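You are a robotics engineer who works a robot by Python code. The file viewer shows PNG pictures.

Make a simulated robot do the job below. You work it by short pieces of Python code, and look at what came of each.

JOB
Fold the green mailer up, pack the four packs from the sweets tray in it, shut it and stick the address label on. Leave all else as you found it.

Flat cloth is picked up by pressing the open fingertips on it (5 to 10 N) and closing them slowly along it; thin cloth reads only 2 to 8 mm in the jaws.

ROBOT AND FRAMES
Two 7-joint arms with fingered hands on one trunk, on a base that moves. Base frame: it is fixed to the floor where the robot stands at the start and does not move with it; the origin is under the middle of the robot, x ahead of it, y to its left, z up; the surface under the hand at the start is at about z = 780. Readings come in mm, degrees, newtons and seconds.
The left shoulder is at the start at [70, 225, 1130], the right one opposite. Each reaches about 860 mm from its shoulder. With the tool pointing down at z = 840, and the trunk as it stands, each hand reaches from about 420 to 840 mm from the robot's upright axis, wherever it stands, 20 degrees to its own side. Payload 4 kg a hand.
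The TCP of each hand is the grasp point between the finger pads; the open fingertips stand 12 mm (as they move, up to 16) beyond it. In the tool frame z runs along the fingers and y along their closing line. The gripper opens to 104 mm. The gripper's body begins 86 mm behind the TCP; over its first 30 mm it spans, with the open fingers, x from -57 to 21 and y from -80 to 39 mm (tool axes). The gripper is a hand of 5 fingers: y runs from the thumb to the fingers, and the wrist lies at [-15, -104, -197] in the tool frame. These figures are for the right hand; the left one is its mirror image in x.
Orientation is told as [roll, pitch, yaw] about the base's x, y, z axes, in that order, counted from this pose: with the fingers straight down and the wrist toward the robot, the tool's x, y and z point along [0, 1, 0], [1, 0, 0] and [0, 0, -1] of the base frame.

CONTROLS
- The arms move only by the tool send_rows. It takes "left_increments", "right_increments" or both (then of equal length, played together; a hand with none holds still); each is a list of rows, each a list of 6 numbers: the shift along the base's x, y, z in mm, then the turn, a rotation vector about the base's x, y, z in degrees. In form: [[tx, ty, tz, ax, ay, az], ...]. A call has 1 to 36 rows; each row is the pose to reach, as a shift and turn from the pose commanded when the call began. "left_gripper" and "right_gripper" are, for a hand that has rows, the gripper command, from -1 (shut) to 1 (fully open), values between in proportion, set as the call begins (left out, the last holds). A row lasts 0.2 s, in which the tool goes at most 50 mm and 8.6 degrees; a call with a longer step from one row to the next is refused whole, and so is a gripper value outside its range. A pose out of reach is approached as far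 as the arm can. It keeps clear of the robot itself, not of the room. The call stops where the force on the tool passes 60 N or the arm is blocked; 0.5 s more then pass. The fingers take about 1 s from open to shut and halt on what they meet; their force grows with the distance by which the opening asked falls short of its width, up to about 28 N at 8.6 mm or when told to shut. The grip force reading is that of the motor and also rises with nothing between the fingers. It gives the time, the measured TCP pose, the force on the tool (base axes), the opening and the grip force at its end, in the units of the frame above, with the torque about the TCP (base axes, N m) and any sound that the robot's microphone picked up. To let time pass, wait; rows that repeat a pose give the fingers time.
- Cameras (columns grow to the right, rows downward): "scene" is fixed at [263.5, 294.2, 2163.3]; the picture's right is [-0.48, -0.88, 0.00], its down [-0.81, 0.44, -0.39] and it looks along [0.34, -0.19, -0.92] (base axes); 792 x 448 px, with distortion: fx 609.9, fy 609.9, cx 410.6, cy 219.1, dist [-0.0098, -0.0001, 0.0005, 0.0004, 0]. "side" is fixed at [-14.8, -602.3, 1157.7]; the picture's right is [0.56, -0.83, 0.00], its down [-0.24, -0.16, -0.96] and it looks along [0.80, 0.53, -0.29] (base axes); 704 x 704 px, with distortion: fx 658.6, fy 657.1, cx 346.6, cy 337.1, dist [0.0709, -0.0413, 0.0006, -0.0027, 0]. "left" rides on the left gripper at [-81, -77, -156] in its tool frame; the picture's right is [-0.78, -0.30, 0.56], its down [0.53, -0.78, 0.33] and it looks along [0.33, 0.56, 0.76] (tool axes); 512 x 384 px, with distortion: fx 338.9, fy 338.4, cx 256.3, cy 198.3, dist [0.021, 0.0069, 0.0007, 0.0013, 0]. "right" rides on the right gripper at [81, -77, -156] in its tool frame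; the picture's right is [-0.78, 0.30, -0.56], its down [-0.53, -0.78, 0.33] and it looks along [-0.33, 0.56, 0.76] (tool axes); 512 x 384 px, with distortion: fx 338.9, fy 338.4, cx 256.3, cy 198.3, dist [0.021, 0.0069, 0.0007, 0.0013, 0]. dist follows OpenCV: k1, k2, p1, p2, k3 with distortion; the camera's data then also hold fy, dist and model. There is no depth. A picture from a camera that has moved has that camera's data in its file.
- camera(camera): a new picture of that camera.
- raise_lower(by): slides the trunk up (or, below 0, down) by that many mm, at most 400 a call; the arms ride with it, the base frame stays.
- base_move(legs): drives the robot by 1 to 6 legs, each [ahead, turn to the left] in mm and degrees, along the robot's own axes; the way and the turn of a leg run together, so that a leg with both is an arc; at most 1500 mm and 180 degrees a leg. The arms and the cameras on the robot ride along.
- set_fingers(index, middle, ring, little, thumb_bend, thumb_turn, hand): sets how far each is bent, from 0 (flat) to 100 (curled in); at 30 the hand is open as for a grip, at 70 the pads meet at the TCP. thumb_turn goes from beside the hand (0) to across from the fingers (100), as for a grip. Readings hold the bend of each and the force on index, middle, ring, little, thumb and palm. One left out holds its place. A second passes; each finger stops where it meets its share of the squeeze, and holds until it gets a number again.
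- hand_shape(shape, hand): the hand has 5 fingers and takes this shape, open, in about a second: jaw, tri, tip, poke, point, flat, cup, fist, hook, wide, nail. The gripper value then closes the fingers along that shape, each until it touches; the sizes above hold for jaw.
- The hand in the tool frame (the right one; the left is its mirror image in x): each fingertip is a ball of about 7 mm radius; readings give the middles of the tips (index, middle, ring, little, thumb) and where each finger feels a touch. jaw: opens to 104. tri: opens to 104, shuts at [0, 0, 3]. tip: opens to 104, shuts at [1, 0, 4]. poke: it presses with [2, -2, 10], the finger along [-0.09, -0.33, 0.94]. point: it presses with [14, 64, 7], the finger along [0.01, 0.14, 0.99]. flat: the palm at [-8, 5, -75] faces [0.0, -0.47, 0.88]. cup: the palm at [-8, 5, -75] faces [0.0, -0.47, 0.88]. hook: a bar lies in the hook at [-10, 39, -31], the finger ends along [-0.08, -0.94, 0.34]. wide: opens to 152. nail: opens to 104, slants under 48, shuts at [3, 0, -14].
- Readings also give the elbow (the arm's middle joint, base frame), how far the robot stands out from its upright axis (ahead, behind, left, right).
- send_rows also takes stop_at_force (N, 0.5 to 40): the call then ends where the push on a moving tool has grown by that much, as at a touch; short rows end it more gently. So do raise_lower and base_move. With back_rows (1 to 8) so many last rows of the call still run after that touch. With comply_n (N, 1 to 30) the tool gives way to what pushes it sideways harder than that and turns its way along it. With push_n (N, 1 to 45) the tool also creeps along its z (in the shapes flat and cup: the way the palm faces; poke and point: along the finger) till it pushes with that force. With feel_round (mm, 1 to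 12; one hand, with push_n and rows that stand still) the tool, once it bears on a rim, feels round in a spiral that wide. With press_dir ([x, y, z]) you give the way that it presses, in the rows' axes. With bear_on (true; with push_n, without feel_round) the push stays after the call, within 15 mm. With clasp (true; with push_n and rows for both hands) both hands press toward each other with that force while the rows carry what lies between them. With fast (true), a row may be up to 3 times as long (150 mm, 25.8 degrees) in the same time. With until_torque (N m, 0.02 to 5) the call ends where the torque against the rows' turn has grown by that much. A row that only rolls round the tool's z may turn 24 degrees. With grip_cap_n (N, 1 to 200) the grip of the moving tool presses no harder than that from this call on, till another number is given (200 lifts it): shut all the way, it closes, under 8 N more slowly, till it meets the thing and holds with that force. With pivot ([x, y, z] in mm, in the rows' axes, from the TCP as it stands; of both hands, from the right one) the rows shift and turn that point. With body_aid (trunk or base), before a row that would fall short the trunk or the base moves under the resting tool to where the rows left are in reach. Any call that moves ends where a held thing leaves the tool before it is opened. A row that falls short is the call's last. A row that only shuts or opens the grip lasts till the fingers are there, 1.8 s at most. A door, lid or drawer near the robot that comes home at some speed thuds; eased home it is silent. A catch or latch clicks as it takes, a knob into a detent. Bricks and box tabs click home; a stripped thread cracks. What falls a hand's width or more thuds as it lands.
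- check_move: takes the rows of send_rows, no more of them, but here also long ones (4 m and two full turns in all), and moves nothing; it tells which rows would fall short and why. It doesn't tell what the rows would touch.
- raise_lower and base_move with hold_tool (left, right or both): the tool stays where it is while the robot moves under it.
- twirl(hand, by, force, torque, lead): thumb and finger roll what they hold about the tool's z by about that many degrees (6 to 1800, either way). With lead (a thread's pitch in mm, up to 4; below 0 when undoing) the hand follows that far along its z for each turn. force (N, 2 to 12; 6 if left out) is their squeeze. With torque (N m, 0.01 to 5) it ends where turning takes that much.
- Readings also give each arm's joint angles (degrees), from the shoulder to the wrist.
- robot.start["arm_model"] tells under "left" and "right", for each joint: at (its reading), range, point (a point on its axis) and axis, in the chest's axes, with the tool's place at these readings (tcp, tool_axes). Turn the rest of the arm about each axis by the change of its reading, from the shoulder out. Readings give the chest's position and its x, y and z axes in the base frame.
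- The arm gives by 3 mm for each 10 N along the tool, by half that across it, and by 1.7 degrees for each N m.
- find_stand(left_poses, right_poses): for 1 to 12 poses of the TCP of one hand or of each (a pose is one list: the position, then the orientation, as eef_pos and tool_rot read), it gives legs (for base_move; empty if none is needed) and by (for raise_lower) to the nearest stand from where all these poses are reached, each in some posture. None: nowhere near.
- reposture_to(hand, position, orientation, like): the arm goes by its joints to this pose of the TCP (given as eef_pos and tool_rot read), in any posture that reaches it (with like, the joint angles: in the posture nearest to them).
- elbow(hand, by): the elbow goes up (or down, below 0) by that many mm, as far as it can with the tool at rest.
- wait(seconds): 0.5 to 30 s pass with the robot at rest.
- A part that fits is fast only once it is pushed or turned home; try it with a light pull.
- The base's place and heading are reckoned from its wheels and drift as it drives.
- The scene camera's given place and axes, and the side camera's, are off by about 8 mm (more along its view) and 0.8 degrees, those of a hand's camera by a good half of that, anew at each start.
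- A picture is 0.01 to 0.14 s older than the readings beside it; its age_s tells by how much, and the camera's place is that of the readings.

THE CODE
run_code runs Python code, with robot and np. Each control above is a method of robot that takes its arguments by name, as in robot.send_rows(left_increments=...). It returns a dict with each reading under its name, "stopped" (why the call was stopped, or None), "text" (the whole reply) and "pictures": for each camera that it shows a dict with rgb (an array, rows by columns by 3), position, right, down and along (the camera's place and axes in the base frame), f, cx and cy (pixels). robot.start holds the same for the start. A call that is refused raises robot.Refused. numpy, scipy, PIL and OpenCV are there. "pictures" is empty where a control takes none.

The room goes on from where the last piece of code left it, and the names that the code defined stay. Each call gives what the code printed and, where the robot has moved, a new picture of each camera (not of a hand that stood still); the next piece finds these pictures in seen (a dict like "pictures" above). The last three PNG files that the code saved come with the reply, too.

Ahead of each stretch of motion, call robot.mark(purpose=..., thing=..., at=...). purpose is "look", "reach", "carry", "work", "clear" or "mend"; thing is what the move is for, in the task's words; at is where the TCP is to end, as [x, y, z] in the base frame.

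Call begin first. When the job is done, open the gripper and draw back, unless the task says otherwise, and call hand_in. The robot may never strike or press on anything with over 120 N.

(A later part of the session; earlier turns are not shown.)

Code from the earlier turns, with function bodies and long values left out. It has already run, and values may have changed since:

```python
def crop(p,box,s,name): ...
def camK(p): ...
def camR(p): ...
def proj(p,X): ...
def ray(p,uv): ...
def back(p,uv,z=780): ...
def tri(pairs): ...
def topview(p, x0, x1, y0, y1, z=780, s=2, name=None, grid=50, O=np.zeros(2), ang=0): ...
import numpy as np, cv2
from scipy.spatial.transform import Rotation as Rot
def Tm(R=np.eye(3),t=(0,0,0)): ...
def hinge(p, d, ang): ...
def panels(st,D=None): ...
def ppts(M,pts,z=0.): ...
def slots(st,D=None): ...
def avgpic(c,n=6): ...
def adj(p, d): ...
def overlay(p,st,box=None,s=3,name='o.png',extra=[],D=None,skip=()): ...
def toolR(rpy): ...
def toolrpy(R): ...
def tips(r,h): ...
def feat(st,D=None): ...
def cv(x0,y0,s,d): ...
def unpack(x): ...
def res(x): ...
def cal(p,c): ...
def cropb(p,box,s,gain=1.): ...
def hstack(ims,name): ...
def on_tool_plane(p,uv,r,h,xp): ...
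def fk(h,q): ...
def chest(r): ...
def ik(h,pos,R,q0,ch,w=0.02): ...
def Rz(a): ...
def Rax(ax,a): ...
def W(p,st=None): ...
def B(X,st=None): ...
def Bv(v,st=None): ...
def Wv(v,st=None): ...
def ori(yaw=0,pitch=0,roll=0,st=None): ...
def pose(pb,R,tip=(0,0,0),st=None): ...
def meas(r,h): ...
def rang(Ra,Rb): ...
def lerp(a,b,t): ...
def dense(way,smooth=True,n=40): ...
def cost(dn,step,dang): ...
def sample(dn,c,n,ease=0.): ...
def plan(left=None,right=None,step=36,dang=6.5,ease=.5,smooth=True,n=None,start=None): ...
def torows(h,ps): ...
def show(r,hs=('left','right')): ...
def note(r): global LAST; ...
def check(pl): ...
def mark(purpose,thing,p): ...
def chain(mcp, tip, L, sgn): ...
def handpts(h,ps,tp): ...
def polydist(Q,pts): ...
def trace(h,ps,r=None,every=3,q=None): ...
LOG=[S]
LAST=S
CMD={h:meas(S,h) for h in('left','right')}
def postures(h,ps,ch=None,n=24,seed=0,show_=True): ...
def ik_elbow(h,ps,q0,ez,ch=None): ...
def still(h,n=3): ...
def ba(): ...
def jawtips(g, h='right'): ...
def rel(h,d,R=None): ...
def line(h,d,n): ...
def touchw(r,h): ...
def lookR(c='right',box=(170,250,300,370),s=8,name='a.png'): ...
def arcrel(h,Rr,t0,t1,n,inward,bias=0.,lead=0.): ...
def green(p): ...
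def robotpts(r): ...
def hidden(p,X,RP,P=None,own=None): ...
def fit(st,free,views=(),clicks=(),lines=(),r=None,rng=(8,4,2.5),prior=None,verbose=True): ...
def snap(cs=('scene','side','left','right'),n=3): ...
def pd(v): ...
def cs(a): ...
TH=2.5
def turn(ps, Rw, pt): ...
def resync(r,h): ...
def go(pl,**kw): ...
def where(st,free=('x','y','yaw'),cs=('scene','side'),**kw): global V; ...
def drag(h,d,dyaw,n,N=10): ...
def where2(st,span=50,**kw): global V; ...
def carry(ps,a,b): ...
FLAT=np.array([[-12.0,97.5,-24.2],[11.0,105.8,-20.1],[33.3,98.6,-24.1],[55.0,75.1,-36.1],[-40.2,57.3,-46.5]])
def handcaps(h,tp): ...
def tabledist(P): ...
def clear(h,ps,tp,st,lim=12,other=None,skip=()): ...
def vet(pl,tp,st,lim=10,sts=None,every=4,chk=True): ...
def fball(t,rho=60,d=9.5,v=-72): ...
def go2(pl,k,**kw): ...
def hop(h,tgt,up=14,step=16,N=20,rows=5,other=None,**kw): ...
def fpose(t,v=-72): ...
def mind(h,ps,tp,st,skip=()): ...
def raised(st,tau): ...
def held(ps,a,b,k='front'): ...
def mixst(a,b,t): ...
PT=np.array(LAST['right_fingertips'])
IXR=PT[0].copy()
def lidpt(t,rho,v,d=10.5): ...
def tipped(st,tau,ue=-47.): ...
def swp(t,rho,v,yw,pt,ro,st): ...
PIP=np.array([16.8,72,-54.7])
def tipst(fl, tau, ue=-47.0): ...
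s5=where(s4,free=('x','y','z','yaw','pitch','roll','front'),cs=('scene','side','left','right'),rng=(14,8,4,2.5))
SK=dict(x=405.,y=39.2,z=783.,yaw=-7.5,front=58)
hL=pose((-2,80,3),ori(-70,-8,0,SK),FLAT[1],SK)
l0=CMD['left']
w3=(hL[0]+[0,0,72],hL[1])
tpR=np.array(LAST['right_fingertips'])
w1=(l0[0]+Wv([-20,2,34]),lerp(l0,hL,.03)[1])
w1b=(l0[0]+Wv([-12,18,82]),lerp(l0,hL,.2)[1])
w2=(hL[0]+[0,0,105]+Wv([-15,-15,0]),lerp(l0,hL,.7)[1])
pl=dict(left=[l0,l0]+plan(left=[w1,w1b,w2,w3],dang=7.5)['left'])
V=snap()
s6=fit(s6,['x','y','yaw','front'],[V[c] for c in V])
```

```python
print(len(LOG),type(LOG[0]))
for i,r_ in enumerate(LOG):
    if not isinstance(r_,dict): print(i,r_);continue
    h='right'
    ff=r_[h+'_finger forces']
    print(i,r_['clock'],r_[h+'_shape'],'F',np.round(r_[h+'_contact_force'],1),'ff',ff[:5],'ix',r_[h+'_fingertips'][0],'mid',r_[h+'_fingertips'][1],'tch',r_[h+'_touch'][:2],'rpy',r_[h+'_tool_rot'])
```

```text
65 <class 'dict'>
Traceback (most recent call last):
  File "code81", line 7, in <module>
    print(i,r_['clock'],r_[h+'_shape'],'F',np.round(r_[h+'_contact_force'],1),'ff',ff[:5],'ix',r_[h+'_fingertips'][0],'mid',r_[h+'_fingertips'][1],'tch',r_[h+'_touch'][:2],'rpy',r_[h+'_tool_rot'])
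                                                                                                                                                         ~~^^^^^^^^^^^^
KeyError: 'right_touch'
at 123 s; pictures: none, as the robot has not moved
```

```python
for i,r_ in enumerate(LOG):
    h='right'
    ff=r_[h+'_finger forces']
    if max(ff)>.3 or i>56: print(i,r_['clock'],r_[h+'_shape'],'F',np.round(r_[h+'_contact_force'],1),'ff',ff[:5],'ix',r_[h+'_fingertips'][0],'mid',r_[h+'_fingertips'][1],'tch',r_.get(h+'_touch',['',''])[:2],'rpy',r_[h+'_tool_rot'])
print()
for i,r_ in enumerate(LOG):
    h='left'
    ff=r_[h+'_finger forces']
    if r_[h+'_shape']=='flat': print(i,r_['clock'],'F',np.round(r_[h+'_contact_force'],1),'ff',ff[:5],r_[h+'_fingertips'][:3],'rpy',r_[h+'_tool_rot'])
```

```text
5 12.5 jaw F [0.5 1.  1.9] ff [0.0, 0.0, 0.1, 0.0, 1.5] ix [6.0, 22.2, 4.0] mid [-10.6, 21.7, 4.1] tch [None, None] rpy [0.0, -45.3, 5.8]
6 14.2 jaw F [-3.5  0.8  4.8] ff [0.0, 0.0, 0.1, 0.1, 7.0] ix [6.0, 22.2, 4.0] mid [-10.6, 21.7, 4.1] tch [None, None] rpy [0.3, -45.0, 5.8]
7 15.9 jaw F [-4.4  0.5  0.6] ff [0.0, 0.1, 0.0, 0.0, 5.8] ix [6.0, 22.2, 4.0] mid [-10.6, 21.7, 4.1] tch [None, None] rpy [0.2, -44.8, 5.6]
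11 22.6 jaw F [-5.8 -0.1  4.2] ff [0.0, 0.1, 0.0, 0.1, 9.9] ix [6.0, 22.2, 4.0] mid [-10.6, 21.7, 4.1] tch [None, None] rpy [0.0, -47.2, 10.5]
33 59.1 jaw F [ 0.2 -0.2  3.8] ff [0.0, 3.5, 0.1, 0.0, 0.0] ix [5.6, 59.0, 2.4] mid [-11.2, 59.9, 2.4] tch [None, [-6.9, 62.7, 11.1]] rpy [-0.2, 8.2, -6.3]
34 59.8 jaw F [1.3 0.5 3.2] ff [0.2, 3.4, 0.0, 0.0, 0.0] ix [5.6, 59.0, 2.4] mid [-11.1, 60.3, 4.1] tch [[5.3, 57.8, 9.6], [-9.3, 62.6, 10.7]] rpy [-0.2, 8.1, -6.3]
35 61.5 jaw F [1.2 0.4 4.3] ff [0.5, 3.2, 0.1, 0.0, 0.0] ix [5.6, 59.0, 2.4] mid [-11.0, 58.4, 3.8] tch [[5.7, 57.6, 8.9], [-8.6, 60.0, 10.9]] rpy [-0.1, 8.2, -6.3]
36 64.8 jaw F [2.4 0.8 5. ] ff [1.9, 4.0, 0.0, 0.1, 0.0] ix [5.8, 52.6, 4.0] mid [-11.0, 58.4, 3.8] tch [[6.5, 54.0, 9.7], [-8.2, 62.0, 11.8]] rpy [-0.1, 8.1, -10.5]
40 72.6 jaw F [-0.6  0.  -4.9] ff [0.0, 0.0, 0.0, 0.0, 4.3] ix [5.2, 32.5, 3.9] mid [-11.1, 32.4, 3.7] tch [None, None] rpy [-0.1, -55.2, 26.1]
41 74.4 jaw F [-4.2 -0.8 -4.7] ff [0.0, 0.1, 0.0, 0.0, 5.3] ix [5.2, 32.5, 3.9] mid [-11.1, 32.4, 3.7] tch [None, None] rpy [0.2, -54.9, 25.9]
42 76.1 jaw F [-3.7  1.5  0.3] ff [0.0, 0.0, 0.0, 0.0, 3.6] ix [5.2, 32.5, 3.9] mid [-11.1, 32.4, 3.7] tch [None, None] rpy [0.5, -55.1, 25.8]
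43 78.2 jaw F [-1.2 -0.1  0.5] ff [0.1, 0.1, 0.1, 0.2, 1.6] ix [5.2, 32.5, 3.9] mid [-11.1, 32.4, 3.7] tch [None, None] rpy [0.2, -55.0, 25.8]
47 84.9 jaw F [-9.1  2.3 17.2] ff [0.0, 0.0, 0.1, 0.0, 19.1] ix [5.2, 32.5, 3.9] mid [-11.1, 32.4, 3.7] tch [None, None] rpy [0.4, -27.8, 16.2]
57 105.9 fingers F [-0.6  0.3 -0.6] ff [0.0, 0.0, 0.0, 0.0, 0.0] ix [11.9, 98.0, -26.2] mid [-9.7, -7.7, -58.2] tch ['', ''] rpy [0.1, 2.0, 46.0]
58 108.4 fingers F [0.3 1.1 0.4] ff [0.0, 0.0, 0.0, 0.0, 0.0] ix [11.9, 98.0, -26.2] mid [-9.7, -7.7, -58.2] tch ['', ''] rpy [0.1, 2.0, 46.0]
59 110.2 fingers F [ 0.  -0.7 -0.4] ff [0.0, 0.0, 0.0, 0.0, 0.0] ix [11.9, 98.0, -26.2] mid [-9.7, -7.7, -58.2] tch ['', ''] rpy [0.1, 3.0, 53.8]
60 111.6 fingers F [0.3 0.  0.5] ff [0.2, 0.1, 0.1, 0.0, 0.1] ix [11.9, 98.0, -26.2] mid [-9.7, -7.7, -58.2] tch ['', ''] rpy [0.0, 2.9, 56.0]
61 114.5 fingers F [-0.5  0.5 -0.3] ff [0.6, 0.1, 0.0, 0.1, 0.0] ix [8.2, 95.7, -23.1] mid [-9.7, -7.7, -58.2] tch [[10.0, 86.3, -45.8], None] rpy [0.2, -21.0, 58.8]
62 116.0 fingers F [ 1.7  0.3 -0.8] ff [0.6, 0.0, 0.0, 0.1, 0.1] ix [19.2, 89.0, -18.6] mid [-9.7, -7.7, -58.2] tch [[20.4, 85.6, -40.7], None] rpy [0.3, -34.8, 59.2]
63 117.7 fingers F [ 0.4  0.  -0.8] ff [0.7, 0.0, 0.0, 0.0, 0.1] ix [3.4, 101.5, -31.6] mid [-9.7, -7.7, -58.2] tch [[7.8, 75.9, -62.1], None] rpy [0.1, -23.9, 63.3]
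64 122.6 fingers F [-0.4 -1.6  0.5] ff [0.0, 0.1, 0.1, 0.0, 0.1] ix [11.1, 95.6, -25.3] mid [-9.7, -7.7, -58.2] tch ['', ''] rpy [0.0, -23.9, 63.2]

29 53.3 F [ 0.5 -0.4 -0.4] ff [0.1, 0.0, 0.1, 0.0, 0.1] [[-11.2, 95.5, -23.4], [12.0, 102.1, -16.2], [33.5, 90.1, -16.5]] rpy [0.2, -9.8, -11.3]
30 56.1 F [ 0.  -0.1  0.2] ff [0.1, 0.0, 0.0, 0.0, 0.0] [[-12.0, 97.5, -24.2], [11.0, 105.8, -20.1], [33.3, 98.6, -24.1]] rpy [0.2, -9.1, -19.1]
31 56.9 F [-0.5 -0.3 -0.3] ff [0.1, 0.1, 0.0, 0.1, 0.0] [[-12.0, 97.5, -24.2], [11.0, 105.8, -20.1], [33.3, 98.6, -24.1]] rpy [0.2, -9.1, -19.8]
32 58.2 F [ 1.7 -0.6  1.5] ff [1.6, 0.3, 0.0, 0.0, 0.1] [[-11.9, 96.8, -23.6], [11.3, 107.6, -19.4], [33.3, 98.6, -24.1]] rpy [0.2, -9.3, -19.5]
33 59.1 F [ 0.5 -0.3  2.7] ff [0.4, 1.3, 0.3, 0.0, 0.0] [[-11.9, 96.8, -23.6], [10.8, 107.4, -21.3], [33.1, 97.3, -25.1]] rpy [-5.6, -9.3, -19.5]
34 59.8 F [0.5 0.2 2.3] ff [0.2, 1.8, 0.5, 0.0, 0.1] [[-11.9, 96.8, -23.6], [11.0, 105.9, -18.9], [32.1, 97.4, -25.3]] rpy [-5.5, -9.3, -19.4]
35 61.5 F [0.8 0.4 2.7] ff [0.0, 1.1, 2.5, 0.0, 0.0] [[-12.1, 95.9, -24.7], [10.0, 105.6, -18.8], [31.9, 97.0, -23.0]] rpy [-5.4, -9.4, -19.4]
36 64.8 F [ 1.2 -0.3  2.6] ff [0.0, 1.8, 0.9, 0.0, 0.0] [[-12.1, 95.9, -24.7], [11.5, 106.1, -20.5], [32.9, 97.8, -24.2]] rpy [-5.8, -9.1, -23.5]
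37 65.8 F [ 1.   0.2 -0.3] ff [0.0, 0.1, 0.0, 0.1, 0.1] [[-12.1, 95.9, -24.7], [11.5, 106.1, -20.5], [33.2, 96.6, -23.9]] rpy [-5.3, -8.9, -24.0]
38 69.0 F [-0.4  0.4  0.3] ff [0.1, 0.1, 0.0, 0.0, 0.0] [[-12.1, 95.9, -24.7], [10.7, 105.7, -18.7], [33.2, 96.6, -23.9]] rpy [-0.2, -3.1, -95.6]
39 70.9 F [-0.6  3.8 14.5] ff [3.8, 8.9, 2.6, 0.0, 0.0] [[-11.7, 96.6, -26.4], [11.5, 108.7, -23.6], [32.9, 98.5, -24.8]] rpy [0.6, -6.2, -95.6]
40 72.6 F [-0.1  0.1 19.4] ff [6.6, 11.0, 2.5, 0.0, 0.0] [[-11.7, 95.0, -23.3], [10.6, 107.3, -21.3], [33.1, 96.7, -22.0]] rpy [0.6, -7.2, -95.6]
41 74.4 F [ 0.1 -0.4 17.5] ff [1.6, 16.0, 0.2, 0.1, 0.1] [[-11.7, 97.1, -26.3], [10.7, 107.9, -21.6], [32.9, 96.5, -23.7]] rpy [0.7, -6.9, -95.4]
42 76.1 F [ 1.1 -2.2 17. ] ff [0.1, 17.7, 0.0, 0.0, 0.1] [[-12.0, 96.2, -24.5], [11.3, 105.6, -19.8], [32.9, 96.5, -23.7]] rpy [0.7, -6.8, -95.2]
43 78.2 F [ 0.6 -0.7 19. ] ff [0.0, 17.9, 0.0, 0.0, 0.1] [[-12.0, 96.2, -24.5], [11.3, 105.6, -19.8], [32.9, 96.5, -23.7]] rpy [0.7, -6.8, -95.2]
44 79.2 F [ 0.9 -1.3 16.9] ff [0.1, 17.9, 0.0, 0.1, 0.1] [[-12.0, 96.2, -24.5], [11.3, 105.6, -19.8], [32.9, 96.5, -23.7]] rpy [0.7, -6.8, -95.2]
45 80.7 F [-1.1  1.2  9.9] ff [0.0, 11.1, 0.1, 0.0, 0.0] [[-12.0, 96.2, -24.5], [6.6, 96.8, -10.6], [32.9, 96.5, -23.7]] rpy [-0.4, -3.0, -94.7]
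46 82.4 F [-0.3  6.2 18.1] ff [3.5, 11.1, 3.1, 0.0, 0.0] [[-13.8, 97.9, -25.9], [11.8, 109.5, -23.2], [32.6, 98.2, -26.2]] rpy [0.4, -4.3, -94.1]
47 84.9 F [ 2.6  1.4 21.3] ff [1.7, 18.5, 1.1, 0.1, 0.0] [[-10.6, 94.9, -24.2], [11.8, 106.9, -20.5], [33.7, 97.1, -23.0]] rpy [0.7, -5.1, -93.3]
48 87.1 F [ 0.7  2.1 22.9] ff [1.9, 21.1, 0.0, 0.0, 0.1] [[-12.1, 96.0, -22.3], [10.4, 106.7, -19.7], [33.2, 97.2, -24.3]] rpy [0.5, -5.5, -93.6]
49 91.4 F [0.5 0.7 0.5] ff [0.0, 0.0, 0.1, 0.1, 0.1] [[-10.5, 96.3, -25.8], [9.8, 105.9, -18.8], [33.2, 97.2, -24.3]] rpy [-0.6, -14.7, -48.3]
50 92.7 F [ 0.2 -0.3  0.6] ff [0.0, 0.1, 0.1, 0.0, 0.0] [[-10.5, 96.3, -25.8], [9.8, 105.9, -18.8], [33.2, 97.2, -24.3]] rpy [-0.6, -14.7, -48.3]
51 94.6 F [-1.7  0.7  3.7] ff [2.9, 2.0, 0.0, 0.1, 0.1] [[-13.5, 96.1, -24.2], [10.1, 105.5, -20.2], [33.2, 97.2, -24.3]] rpy [-0.5, -15.5, -48.7]
52 96.3 F [-0.5  0.1  0.6] ff [0.0, 1.2, 0.1, 0.0, 0.0] [[-12.0, 97.6, -26.0], [11.2, 106.8, -20.4], [33.2, 97.2, -24.3]] rpy [-0.7, -14.7, -48.3]
53 99.0 F [-0.2  0.8  1.4] ff [0.1, 0.1, 0.1, 0.1, 0.0] [[-12.0, 97.6, -26.0], [10.9, 105.8, -18.5], [33.2, 97.2, -24.3]] rpy [-0.2, -14.1, -15.3]
at 123 s; pictures: none, as the robot has not moved
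```

```python
S6=dict(s6,z=783.,front=68)
PV=(28,-25,0)
def rotst(st,pb,da):
    c=W(pb,st);o=c+Rz(da)@(np.array([st['x'],st['y'],st['z']])-c);return dict(st,x=o[0],y=o[1],yaw=st['yaw']+da)
SQ=rotst(S6,PV,-15.8-S6['yaw']);print(SQ,B([SQ['x'],SQ['y'],783]))
G=.5;JL=jawtips(G,'left');print(JL)
pvL=pose((28,-25,7),ori(0,4,0,SQ),JL[1],SQ)
print(clear('left',pvL,JL,S6,lim=20),clear('left',pvL,JL,SQ,lim=20))
l0=CMD['left']
aL=(pvL[0]+[0,0,3],pvL[1])
wL=[(l0[0]+[0,-25,45],lerp(l0,aL,.25)[1]),(aL[0]+[0,30,62],lerp(l0,aL,.8)[1]),(aL[0]+[0,0,20],aL[1]),aL]
RH=ori(55,14)
def hk(f,z=4.5,d=7.): return pose((77+d,-258,z),RH,IXR,rotst(S6,PV,f*(-15.8-S6['yaw'])))
r0=CMD['right'];aR=hk(0,7.5,15)
wR=[(lerp(r0,aR,.5)[0]+[0,0,25],lerp(r0,aR,.5)[1]),(aR[0]+[0,0,18],aR[1]),aR]
pl=plan(left=wL,right=wR,dang=7)
vet(pl,dict(left=JL,right=PT),S6,lim=12)
for f in (0,.5,1): print(clear('right',hk(f),PT,rotst(S6,PV,f*-16.1),lim=15))
```

```text
{'x': np.float64(399.53595329190654), 'y': np.float64(63.808093220158185), 'z': 783.0, 'yaw': -15.8, 'front': 68} [-12.92  36.52   0.  ]
[[ -5.93  45.82   5.6 ]
 [ 11.01  45.82   6.64]
 [ 27.39  46.51   3.11]
 [ 42.59  45.11 -15.44]
 [ -0.27 -46.22   4.07]]
['mid-base:0', 'th-front:16', 'mid-table:2'] ['mid-base:0', 'th-front:15', 'mid-table:2']
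10 l:mid-base:3 mid-table:6 | r:ix-iR:10 ix-table:3
left 0 [  88.   60. -106.   96.  127.  -42.  -60.] 0.0 0.0 elb [ 112.  502. 1116.] wr [ 360.  341. 1021.]
left 4 [ 102.   53. -117.  111.   82.  -32.   14.] 0.0 0.0 elb [ 142.  478. 1162.] wr [ 319.  243. 1060.]
left 8 [  94.   31. -109.  112.   52.  -59.   74.] 0.0 0.0 elb [ 224.  379. 1140.] wr [ 292.   90. 1047.]
left 10 [  89.   27. -111.  108.   47.  -61.   82.] 0.0 0.0 elb [ 233.  359. 1114.] wr [ 290.   73. 1007.]
right 0 [ 61.  34. -72.  47. 132. -49. -81.] 0.0 0.0 elb [ 184. -393.  997.] wr [ 480. -349.  913.]
right 4 [ 74.  49. -91.  76. 111. -39. -40.] 0.0 0.0 elb [ 153. -461. 1065.] wr [ 427. -339.  985.]
right 8 [  85.   56. -102.   92.   89.  -49.   -5.] 0.0 0.0 elb [ 129. -489. 1106.] wr [ 379. -326. 1021.]
right 10 [  84.   55. -103.   91.   87.  -49.   -2.] 0.0 0.0 elb [ 136. -483. 1102.] wr [ 382. -319. 1005.]
every row is in reach
['ix-iR:1', 'ix-table:0']
['ix-iR:1', 'ix-table:0']
['ix-iR:1', 'ix-table:0']
at 123 s; pictures: scene, side
```

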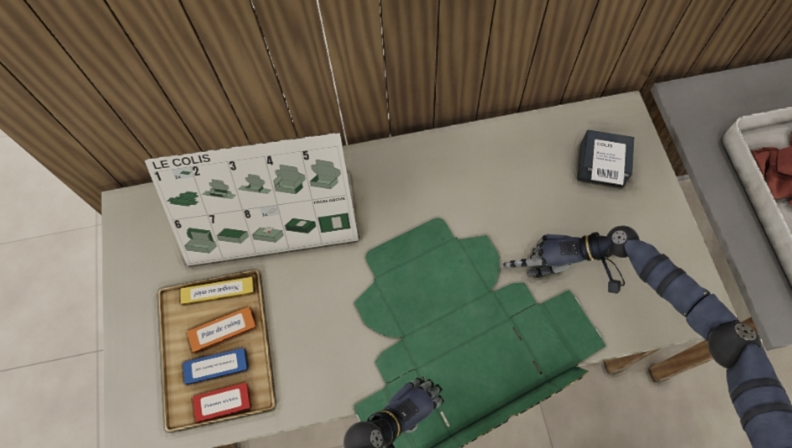

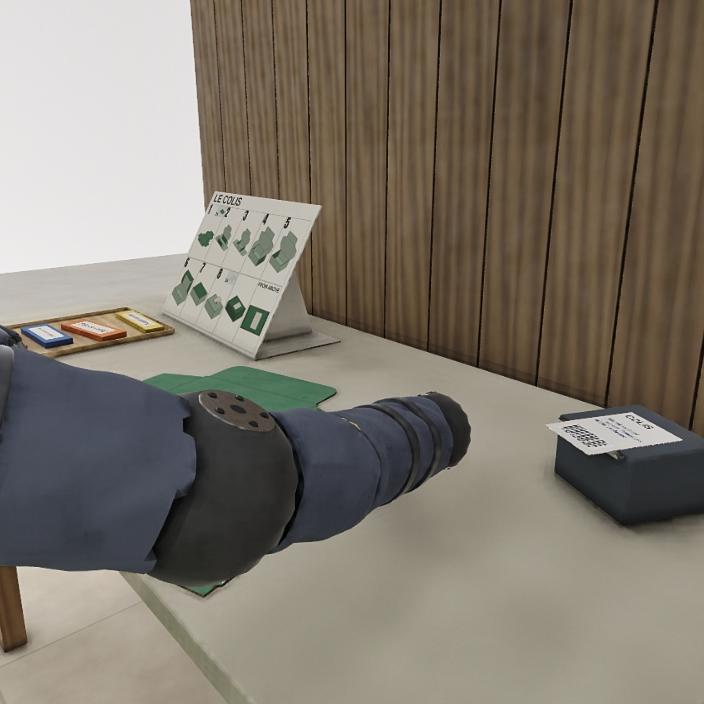

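```python
wL[-1]=(aL[0]+[0,0,1],aL[1]);wR[-1]=(aR[0]+[0,0,1.5],aR[1])
pl=plan(left=wL,right=wR,dang=7)
mark('mend','mailer (turn it square after it slid)',aR[0])
r=go(pl,left_gripper=G)
p,R=CMD['left']
r=go({'left':[(p-[0,0,3],R)]+[(p-[0,0,4],R)]*3},push_n=6,press_dir=[0,0,-1],bear_on=True)
resync(r,'left')
```

```text
t 125.3 stopped: None []
  left tcp [-29.7   1.   20.9] rpy [0.2 4.2 0.2] err [0.4 0.5 0.1] 0.3 F [-0.7  0.3 -0.3] ff [0.0, 0.0, 0.1, 0.1, 0.0, 0.0] gap 78.5
    ix [15.8 -4.5 13.3] mid [16.  12.7 12.7] th [-76.7   1.7  21. ] q [  94.   25. -117.  108.   49.  -57.   86.] elb [ 239.  348. 1141.]
  right tcp [  92.5 -284.6    9.3] rpy [-0.2 14.2 54.7] err [-0.4 -0.2  2. ] 0.4 F [ 0.   0.  -0.8] ff [0.0, 0.0, 0.0, 0.0, 0.0, 0.1] gap 47.9
    ix [ 139.6 -196.9    9.4] mid [ 104.2 -284.6   67.6] th [  98.6 -235.7   35.2] q [  85.   54. -105.   91.   87.  -49.   -2.] elb [ 137. -481. 1107.]
t 126.6 stopped: None ['left_touch: [-, [8.2, 45.7, 12.6], -, -, -]']
  left tcp [-28.9   0.4  14. ] rpy [0.2 3.4 0.2] err [ 0.  -0.1  2. ] 0.5 F [-0.2 -0.6  6.7] ff [0.2, 6.6, 0.0, 0.0, 0.0, 0.0] gap 78.1
    ix [16.7 -5.1  7.1] mid [15.7 11.   7.7] th [-75.9   1.1  13.5] q [  93.   25. -117.  108.   47.  -57.   86.] elb [ 238.  346. 1134.]
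at 127 s; pictures: scene, right, left, side
```

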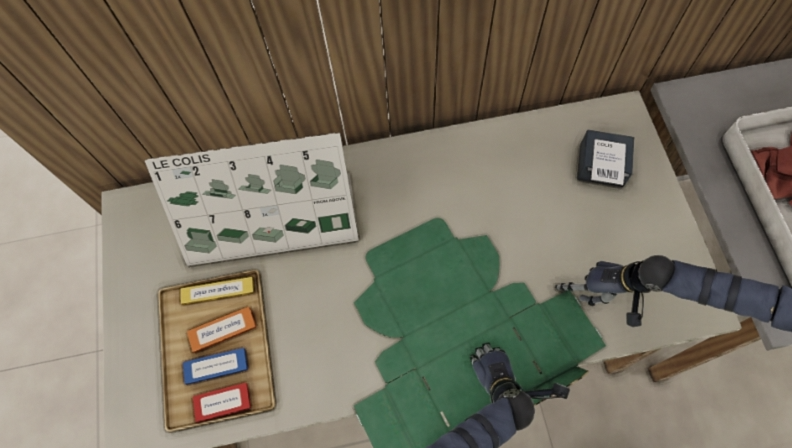

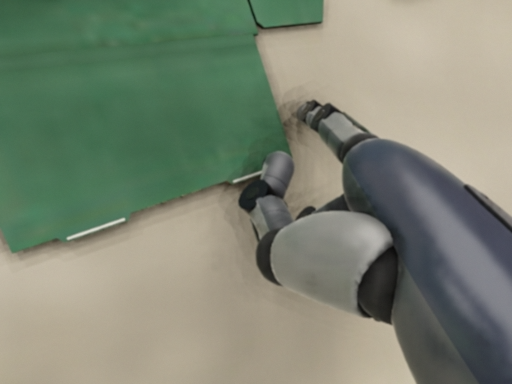

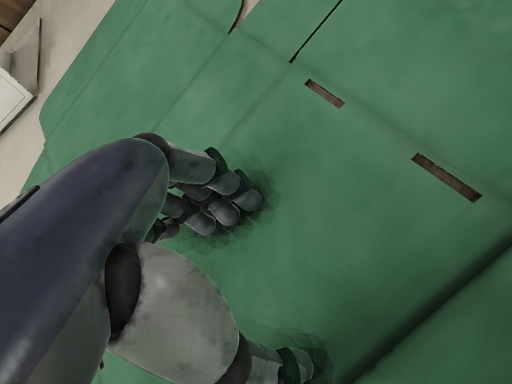

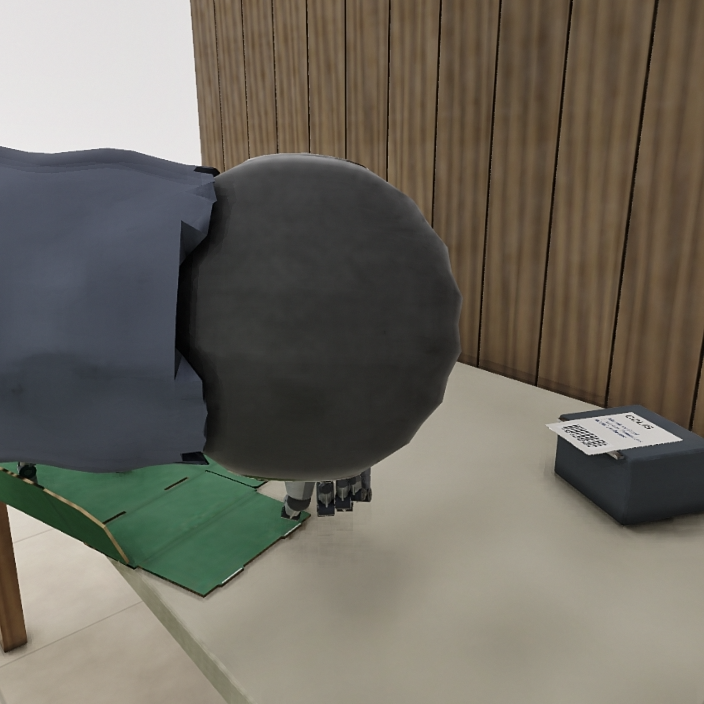

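```python
pl={'right':[hk(0,5,15),hk(0,3.8,12),hk(0,3.5,7)]+[hk(f,3.5,6) for f in (.08,.2,.34,.5,.66,.8,.92,1.0)]}
r=go(pl,push_n=3,press_dir=[0,0,-1])
resync(r,'right')
s7=where2(dict(SQ),span=18)
V=snap();s7=fit(s7,['x','y','yaw','front'],[V[c] for c in V]);print(B([s7['x'],s7['y'],783]))
show(r)
```

```text
t 129.3 stopped: None ['left_touch: [-, [7.9, 46.3, 12.5], -, -, -]', 'right_touch: [[15.5, 96.1, -21.9], -, -, -, -]']
  right tcp [  24.3 -311.1   -0.9] rpy [-0.1 13.4 54.6] err [0.5 0.1 1. ] 0.7 F [2.6 0.  3.4] ff [4.7, 0.1, 0.0, 0.0, 0.0, 0.0] gap 47.5
    ix [  72.3 -222.3    1.5] mid [  35.6 -311.8   57.5] th [  30.3 -262.5   25.7] q [  83.   65. -106.  108.   77.  -47.    7.] elb [  81. -516. 1106.]
fit n 155 med 0.31 {'x': (382.6, 0.2), 'y': (67.4, 0.3), 'yaw': (-11.6, 0.1)}
fit n 205 med 0.5 {'x': (383.3, 0.2), 'y': (66.6, 0.1), 'yaw': (-11.4, 0.0), 'front': (66.7, 0.5)}
[-29.3   34.74   0.  ]
t 129.3 stopped: None ['left_touch: [-, [7.9, 46.3, 12.5], -, -, -]', 'right_touch: [[15.5, 96.1, -21.9], -, -, -, -]']
  left tcp [-29.3   0.2  14.5] rpy [0.2 3.5 0.1] err [-0.3 -0.3  2.5] 0.4 F [-1.5 -0.2  4.6] ff [0.0, 5.9, 0.1, 0.0, 0.0, 0.1] gap 78.6
    ix [16.3 -5.4  7.5] mid [16.3 11.4  8.4] th [-76.3   1.   14.1] q [  93.   25. -117.  108.   47.  -57.   86.] elb [ 237.  346. 1133.]
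  right tcp [  24.3 -311.1   -0.9] rpy [-0.1 13.4 54.6] err [0.5 0.1 1. ] 0.7 F [2.6 0.  3.4] ff [4.7, 0.1, 0.0, 0.0, 0.0, 0.0] gap 47.5
    ix [  72.3 -222.3    1.5] mid [  35.6 -311.8   57.5] th [  30.3 -262.5   25.7] q [  83.   65. -106.  108.   77.  -47.    7.] elb [  81. -516. 1106.]
at 129 s; pictures: scene, right, side
```

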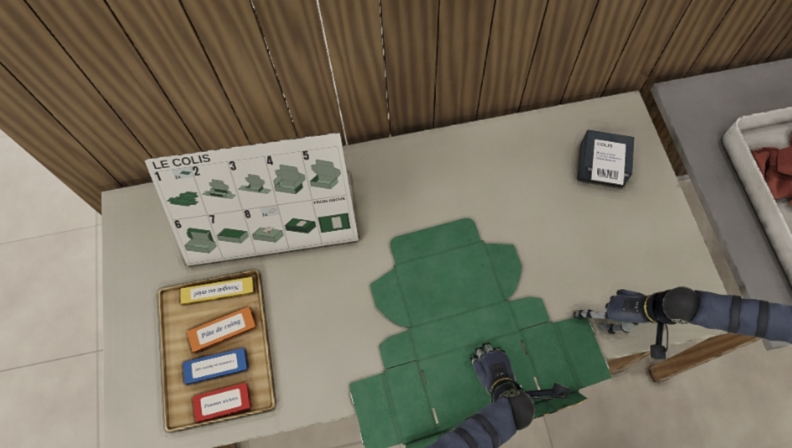

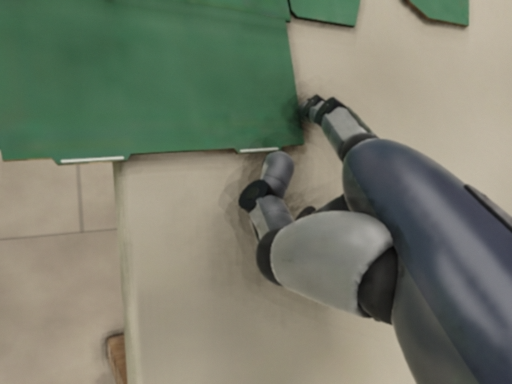

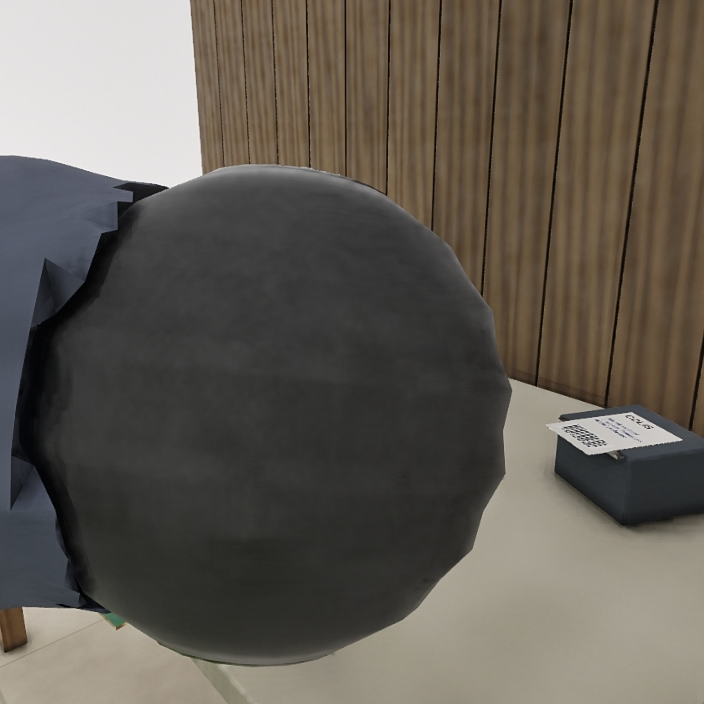

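```python
S7=dict(s7,z=783.)
TIP=tipst(S7,20.5,-44)
print({k:B(feat(TIP)[k]).round() for k in ('wR2','wR3','wR4','iR10','eBR3')})
def RP(pb,yw,pt,tool=PIP): return pose(pb,ori(yw,pt,0,S7),tool,S7)
preR=RP((200,-222,55),70,-18)
insR=RP((200,-135,56),76,-23)
r0=CMD['right']
wR=[(r0[0]+[4,0,22],r0[1]),(lerp(r0,preR,.6)[0]+[0,0,14],lerp(r0,preR,.6)[1]),preR]
pl1=plan(right=wR,dang=7)
vet(pl1,dict(left=JL,right=PT),S7,lim=12,chk=False)
for t in (0,7,14,20.5): print(t,clear('right',preR,PT,tipst(S7,t,-44),lim=25))
for t in (0.25,.5,.75,1): print(t,clear('right',lerp(preR,insR,t),PT,TIP,lim=18))
print(B(insR[0]+insR[1]@IXR,S7))
for t in (18,17,16,15): print(t,clear('right',insR,PT,tipst(S7,t,-44),lim=12))
for t in (30,35,40): print(t,clear('right',insR,PT,dict(S7,back=t),lim=12))
print(ik('right',insR[0],insR[1],np.array(LOG[63]['right_joint angles']),chest(LAST))[:3])
```

```text
{'wR2': array([ 148., -100.,   72.]), 'wR3': array([ 170., -117.,   80.]), 'wR4': array([ 196., -129.,   90.]), 'iR10': array([  60., -243.,   39.]), 'eBR3': array([ 115., -153.,   60.])}
right 0 [  85.   65. -105.  108.   80.  -50.    6.] 0.0 0.0 elb [  84. -517. 1111.] wr [ 310. -326. 1016.]
right 4 [ 72.  56. -92.  83. 109. -36. -39.] 0.0 0.0 elb [ 119. -488. 1067.] wr [ 388. -365.  971.]
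right 7 [ 60.  42. -73.  55. 130. -46. -77.] 0.0 0.0 elb [ 157. -430. 1006.] wr [ 452. -388.  919.]
0 ['ringP-table:12']
7 ['ix-wR:8', 'ringP-table:12']
14 ['ix-wR:19', 'ringP-table:12']
20.5 ['ringP-table:12']
0.25 ['ringP-table:11']
0.5 ['ixP-wR:15', 'ringP-table:11']
0.75 ['ixP-wR:11', 'ringP-table:10']
1 ['ixP-wR:9', 'ringP-table:10']
[ 213.24 -102.16   39.92]
18 ['ixP-wR:-1', 'ringP-table:10']
17 ['ixM-lid:9', 'ixP-wR:-5', 'ringP-table:10']
16 ['ixM-lid:5', 'ixP-wR:-9', 'ringP-table:10']
15 ['ixM-lid:2', 'ixP-wR:-10', 'ringP-table:10']
30 ['ixM-lid:8', 'ixP-wR:-8', 'ringP-table:10']
35 ['palm-wR:2', 'ringP-table:10']
40 ['palm-wR:11', 'ringP-table:10']
(array([ 61.1 ,  28.42, -71.05,  42.99, 132.84, -49.3 , -84.61]), np.float64(0.0014843550475139927), np.float64(0.0008483727328987946))
at 129 s; pictures: none, as the robot has not moved
```

```python
preR=RP((200,-229,55),70,-18)
wR[-1]=preR
mark('reach','mailer lid (get a finger under it)',preR[0])
r=go(plan(right=wR,dang=7),quiet=True)
def rock(ps,a,ue=-44.):
    Rw=Rot.from_rotvec(-np.radians(a)*Wv([0,1,0])).as_matrix();c=W([ue,0,-TH]);return (c+Rw@(ps[0]-c),Rw@ps[1])
l0=CMD['left'];lv=turn(l0,Rot.from_rotvec(-np.radians(4.3)*Wv([0,1,0])).as_matrix(),JL[1])
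rows=[lerp(l0,lv,.5),lv]+[rock(lv,a) for a in (3,7,11,15,18.5,20.5,21)]
mark('work','mailer (rock it so the lid lifts)',rows[-1][0])
r=go({'left':rows},push_n=8,bear_on=True)
resync(r,'left')
s8=where(TIP,free=('x','y','z','yaw','pitch','roll','front'),cs=('scene','side','left','right'),rng=(14,8,4,2.5))
```

```text
t 133.3 stopped: None ['left_touch: [-, [10.6, 45.6, 11.9], -, -, [-2.7, -50.0, 10.7]]']
  left tcp [-35.9  -1.   15. ] rpy [ -0.2 -21.    0.4] err [-0.8  0.2  2.6] 0.3 F [-1.9  1.   9. ] ff [0.1, 3.0, 0.1, 0.0, 6.9, 0.1] gap 76.6
    ix [ 8.1 -6.4 27.8] mid [ 7.3 10.4 27.8] th [-76.1  -1.   -3.4] q [  81.   30. -118.  119.    3.  -70.  106.] elb [ 218.  376. 1074.]
fit n 233 med 0.33 {'x': (379.8, 0.3), 'y': (68.8, 0.3), 'z': (789.9, 0.8), 'yaw': (-11.8, 0.1), 'pitch': (-18.5, 0.1), 'roll': (-1.5, 0.1), 'front': (68.5, 0.9)}
at 133 s; pictures: scene, right, left, side
```

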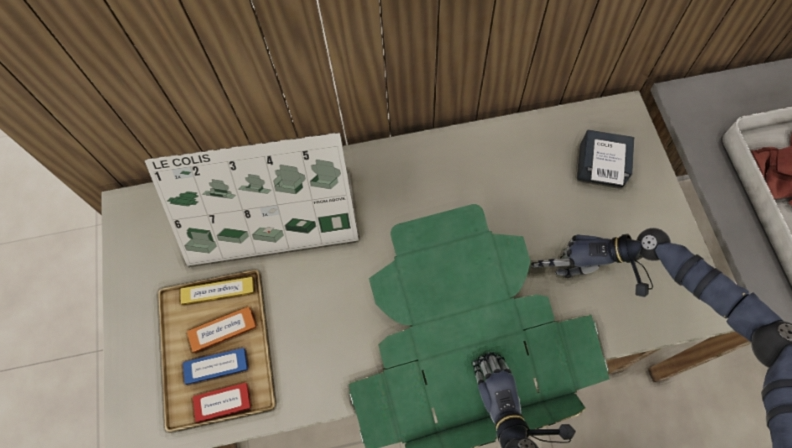

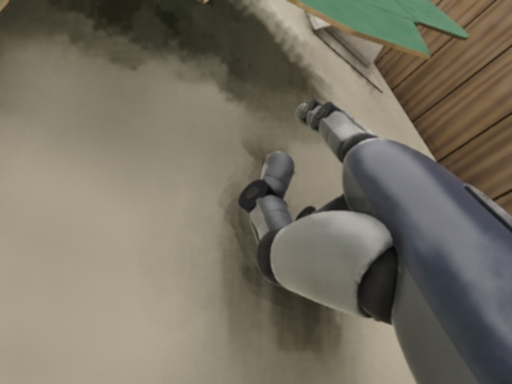

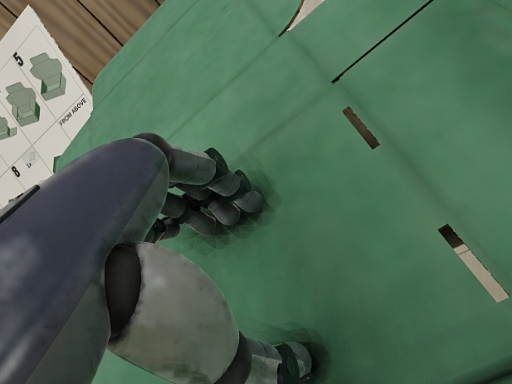

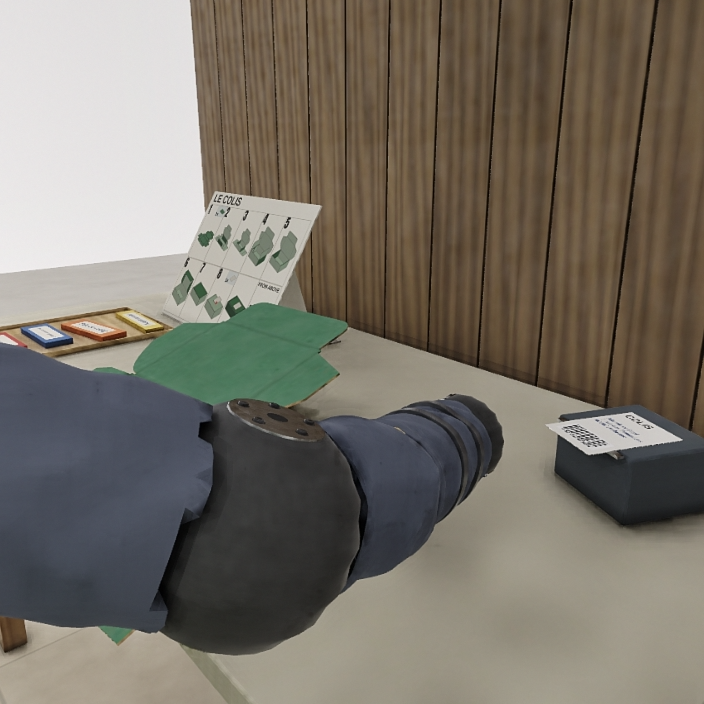

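```python
insR=RP((200,-138,54.5),76,-22)
for t in (.5,.75,1): print(t,clear('right',lerp(preR,insR,t),PT,s8,lim=14))
mark('reach','mailer lid (get a finger under it)',insR[0])
r=go(plan(right=[insR],step=28))
```

```text
0.5 ['ixP-wR:12', 'ringP-table:10']
0.75 ['ixP-wR:8', 'ringP-table:10']
1 ['ixP-wR:6', 'ringP-table:9']
t 134.5 stopped: None ['left_touch: [-, [9.9, 44.8, 12.8], -, -, [-3.0, -50.9, 10.2]]']
  right tcp [ 187.8 -137.1  -22. ] rpy [  0.5 -21.8  80.1] err [-1.8 -1.3  1.2] 0.5 F [0.5 0.4 0. ] ff [0.0, 0.0, 0.0, 0.0, 0.0, 0.0] gap 47.5
    ix [189.9 -56.1  36.9] mid [ 192.9 -167.2   29.1] th [ 168.7 -113.6   24.8] q [ 62.  30. -74.  45. 134. -49. -83.] elb [ 192. -373.  993.]
at 135 s; pictures: scene, right, side
```

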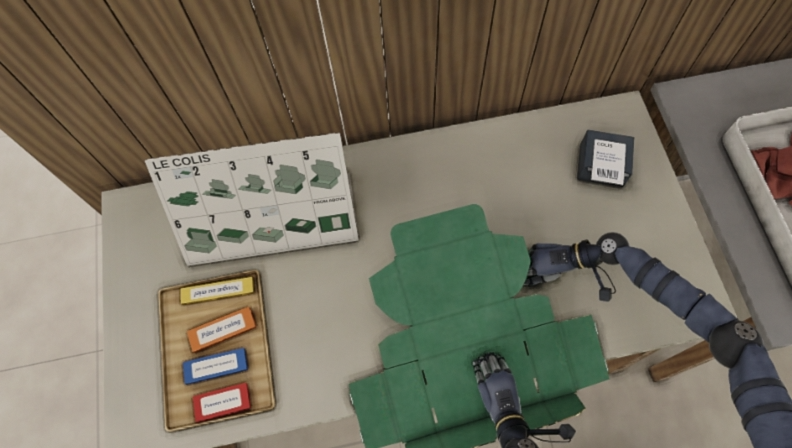

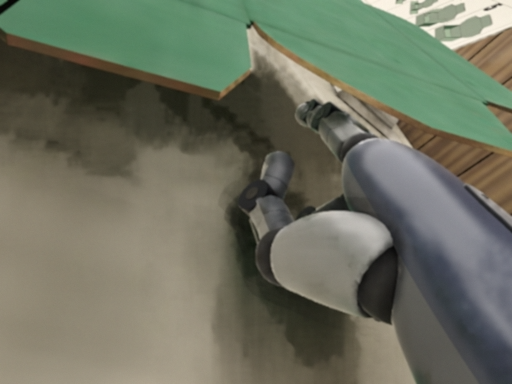

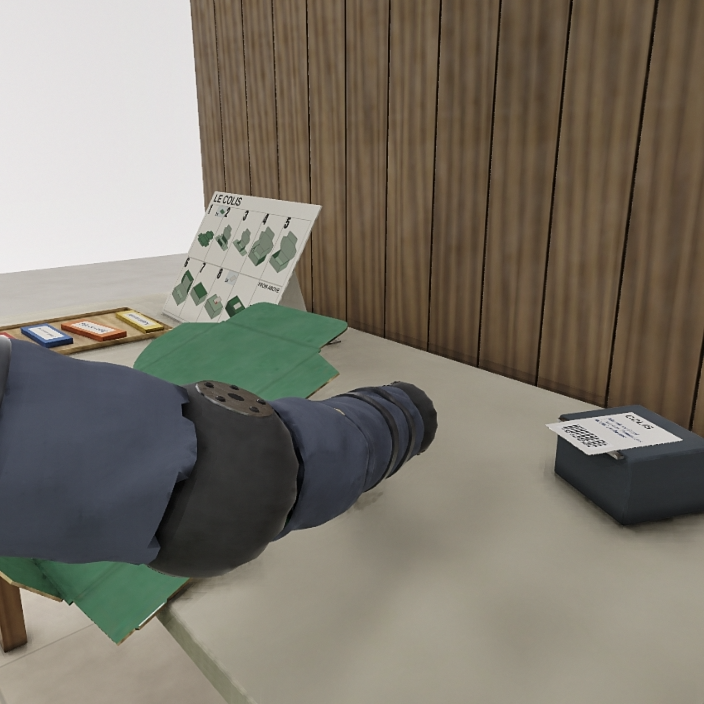

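```python
l0=CMD['left']
rows=[rock(l0,-a) for a in (1.5,4,7,10.5,14,17.5,20)]
lf=turn(rows[-1],Rot.from_rotvec(np.radians(3.)*Wv([0,1,0])).as_matrix(),JL[1]);rows+=[lf,lf]
mark('work','mailer back wall (fold up)',lf[0])
r=go({'left':rows},push_n=20,bear_on=True)
resync(r,'left');show(r,('right',))
s9=where(dict(S7,back=33),free=('x','y','yaw','back','wR','lid'),cs=('scene','side','left','right'),rng=(14,8,4,2.5))
overlay(V['scene'],s9,(200,100,700,448),2,'a.png');
```

```text
t 136.8 stopped: None ['left_touch: [[-8.6, 48.4, 11.7], [9.5, 43.6, 10.7], -, -, -]', 'right_touch: [[13.9, 45.0, -75.3], -, -, -, -]']
  left tcp [-27.8  -1.   11. ] rpy [0.1 0.  0.1] err [-0.6  0.1  4.6] 1.1 F [-3.9  0.9 15.3] ff [9.0, 6.9, 0.1, 0.1, 0.0, 0.0] gap 78.2
    ix [15.9 -7.4  6.5] mid [15.8  9.7  7.6] th [-74.5  -0.7   7.7] q [  89.   26. -114.  109.   40.  -59.   88.] elb [ 232.  357. 1116.]
t 136.8 stopped: None ['left_touch: [[-8.6, 48.4, 11.7], [9.5, 43.6, 10.7], -, -, -]', 'right_touch: [[13.9, 45.0, -75.3], -, -, -, -]']
  right tcp [ 187.6 -137.4  -21.3] rpy [  0.5 -22.   80.1] err [-2.1 -1.6  1.9] 0.5 F [ 1.  -0.5 -2.6] ff [2.5, 0.0, 0.0, 0.0, 0.0, 0.0] gap 47.5
    ix [192.9 -57.7  35.5] mid [ 192.7 -167.6   29.7] th [ 168.4 -114.1   25.6] q [ 62.  30. -74.  45. 134. -48. -83.] elb [ 192. -373.  993.]
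fit n 177 med 0.38 {'x': (383.7, 0.2), 'y': (68.3, 0.3), 'yaw': (-11.9, 0.1), 'back': (28.6, 0.4), 'wR': (2.1, 0.4), 'lid': (2.7, 0.6)}
at 137 s; pictures: scene, left, side, a.png
```

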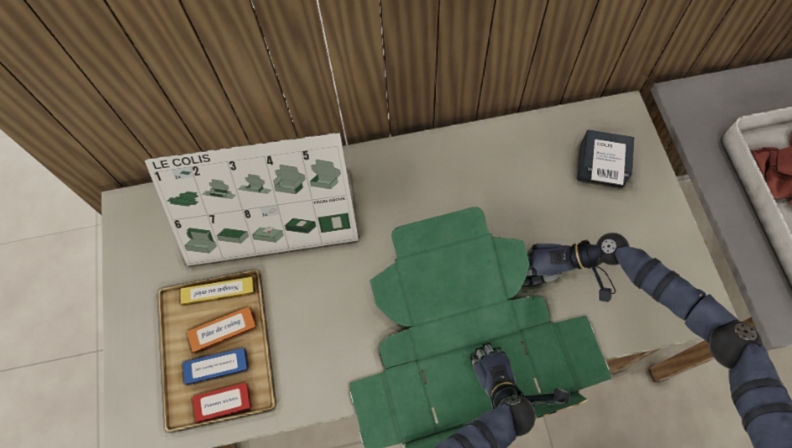

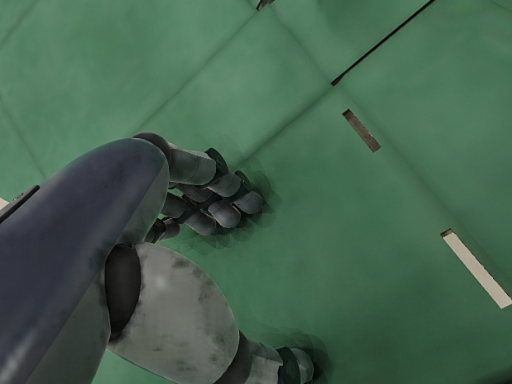

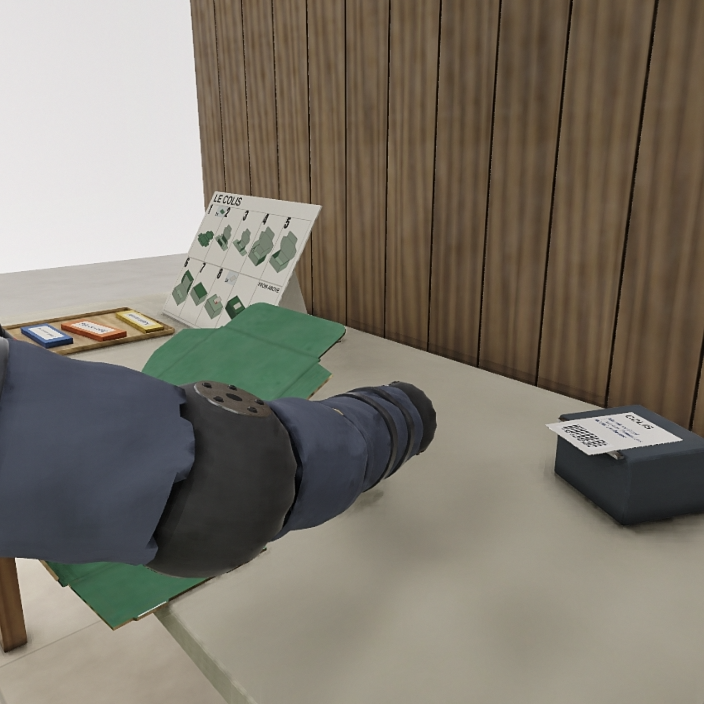

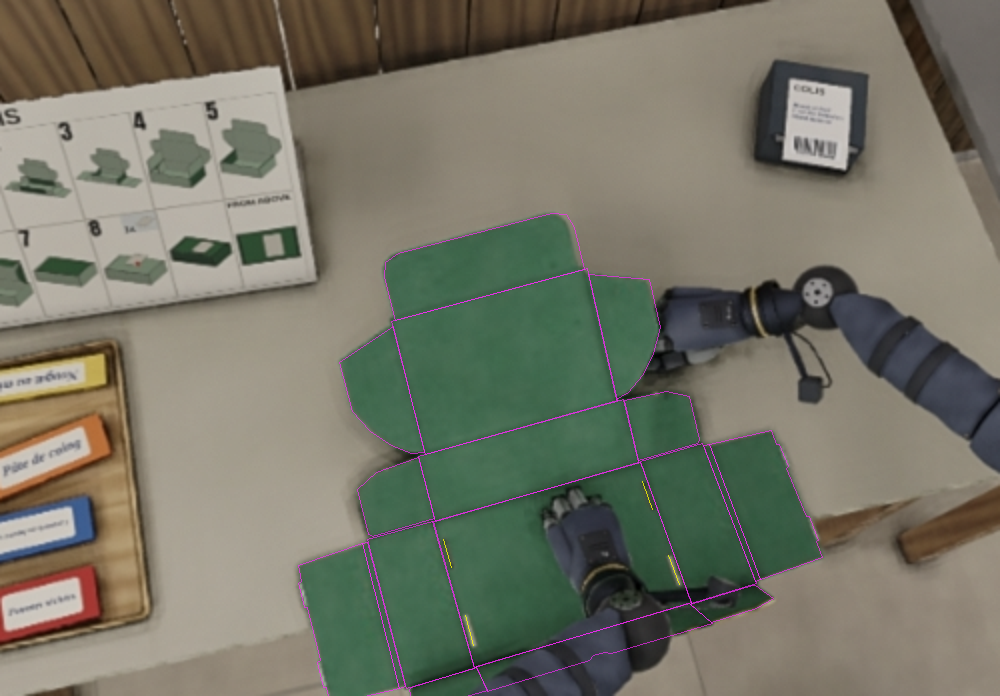

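```python
S9=dict(x=s9['x'],y=s9['y'],z=783.,yaw=s9['yaw'],front=68)
tpL=np.array(LAST['left_fingertips']);mL=meas(LAST,'left')
for t in (95,100,105,110,115,120): print(t,[c for c in clear('left',mL,tpL,dict(S9,back=t),lim=20) if 'base' not in c and 'table' not in c])
SWa=[(45,120,-98,82,-28,0),(60,118,-96,88,-28,0),(75,118,-96,95,-24,0),(90,122,-96,100,-18,0),(104,128,-96,102,-12,0)]
way=[swp(*a,S9) for a in SWa]
for a,ps in zip(SWa,way): print(a,clear('right',ps,PT,dict(S9,back=a[0]+4),lim=14,other=None))
pl=plan(right=way,step=22,dang=5)
vet(pl,dict(left=tpL,right=PT),dict(S9,back=160,front=0),lim=-99)
```

```text
95 ['midP-back:9', 'midP-lid:19']
100 ['midP-back:4', 'midP-lid:12']
105 ['ringP-back:-1', 'midP-lid:6']
110 ['ringP-back:-5', 'midP-lid:-0']
115 ['midP-back:-10', 'midP-lid:-7']
120 ['midM-back:-9', 'palm-lid:-16', 'wrist-tuck:-0']
(45, 120, -98, 82, -28, 0) ['ixM-lid:-0', 'ixP-wR:-10']
(60, 118, -96, 88, -28, 0) ['ixM-lid:2', 'ixP-wR:-4']
(75, 118, -96, 95, -24, 0) ['ixM-lid:7', 'ixP-wR:5']
(90, 122, -96, 100, -18, 0) ['ix-lid:10', 'th-wR:8']
(104, 128, -96, 102, -12, 0) ['ix-lid:10', 'th-wR:11']
right 0 [ 61.  30. -73.  47. 134. -49. -84.] 0.0 0.0 elb [ 190. -375.  994.] wr [ 483. -316.  907.]
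right 4 [ 65.  35. -73.  57. 135. -60. -84.] 0.0 0.0 elb [ 186. -398. 1015.] wr [ 478. -309.  960.]
right 8 [ 74.  41. -81.  75. 124. -62. -70.] 0.0 0.0 elb [ 182. -426. 1062.] wr [ 451. -272. 1035.]
every row is in reach
at 137 s; pictures: scene, side
```

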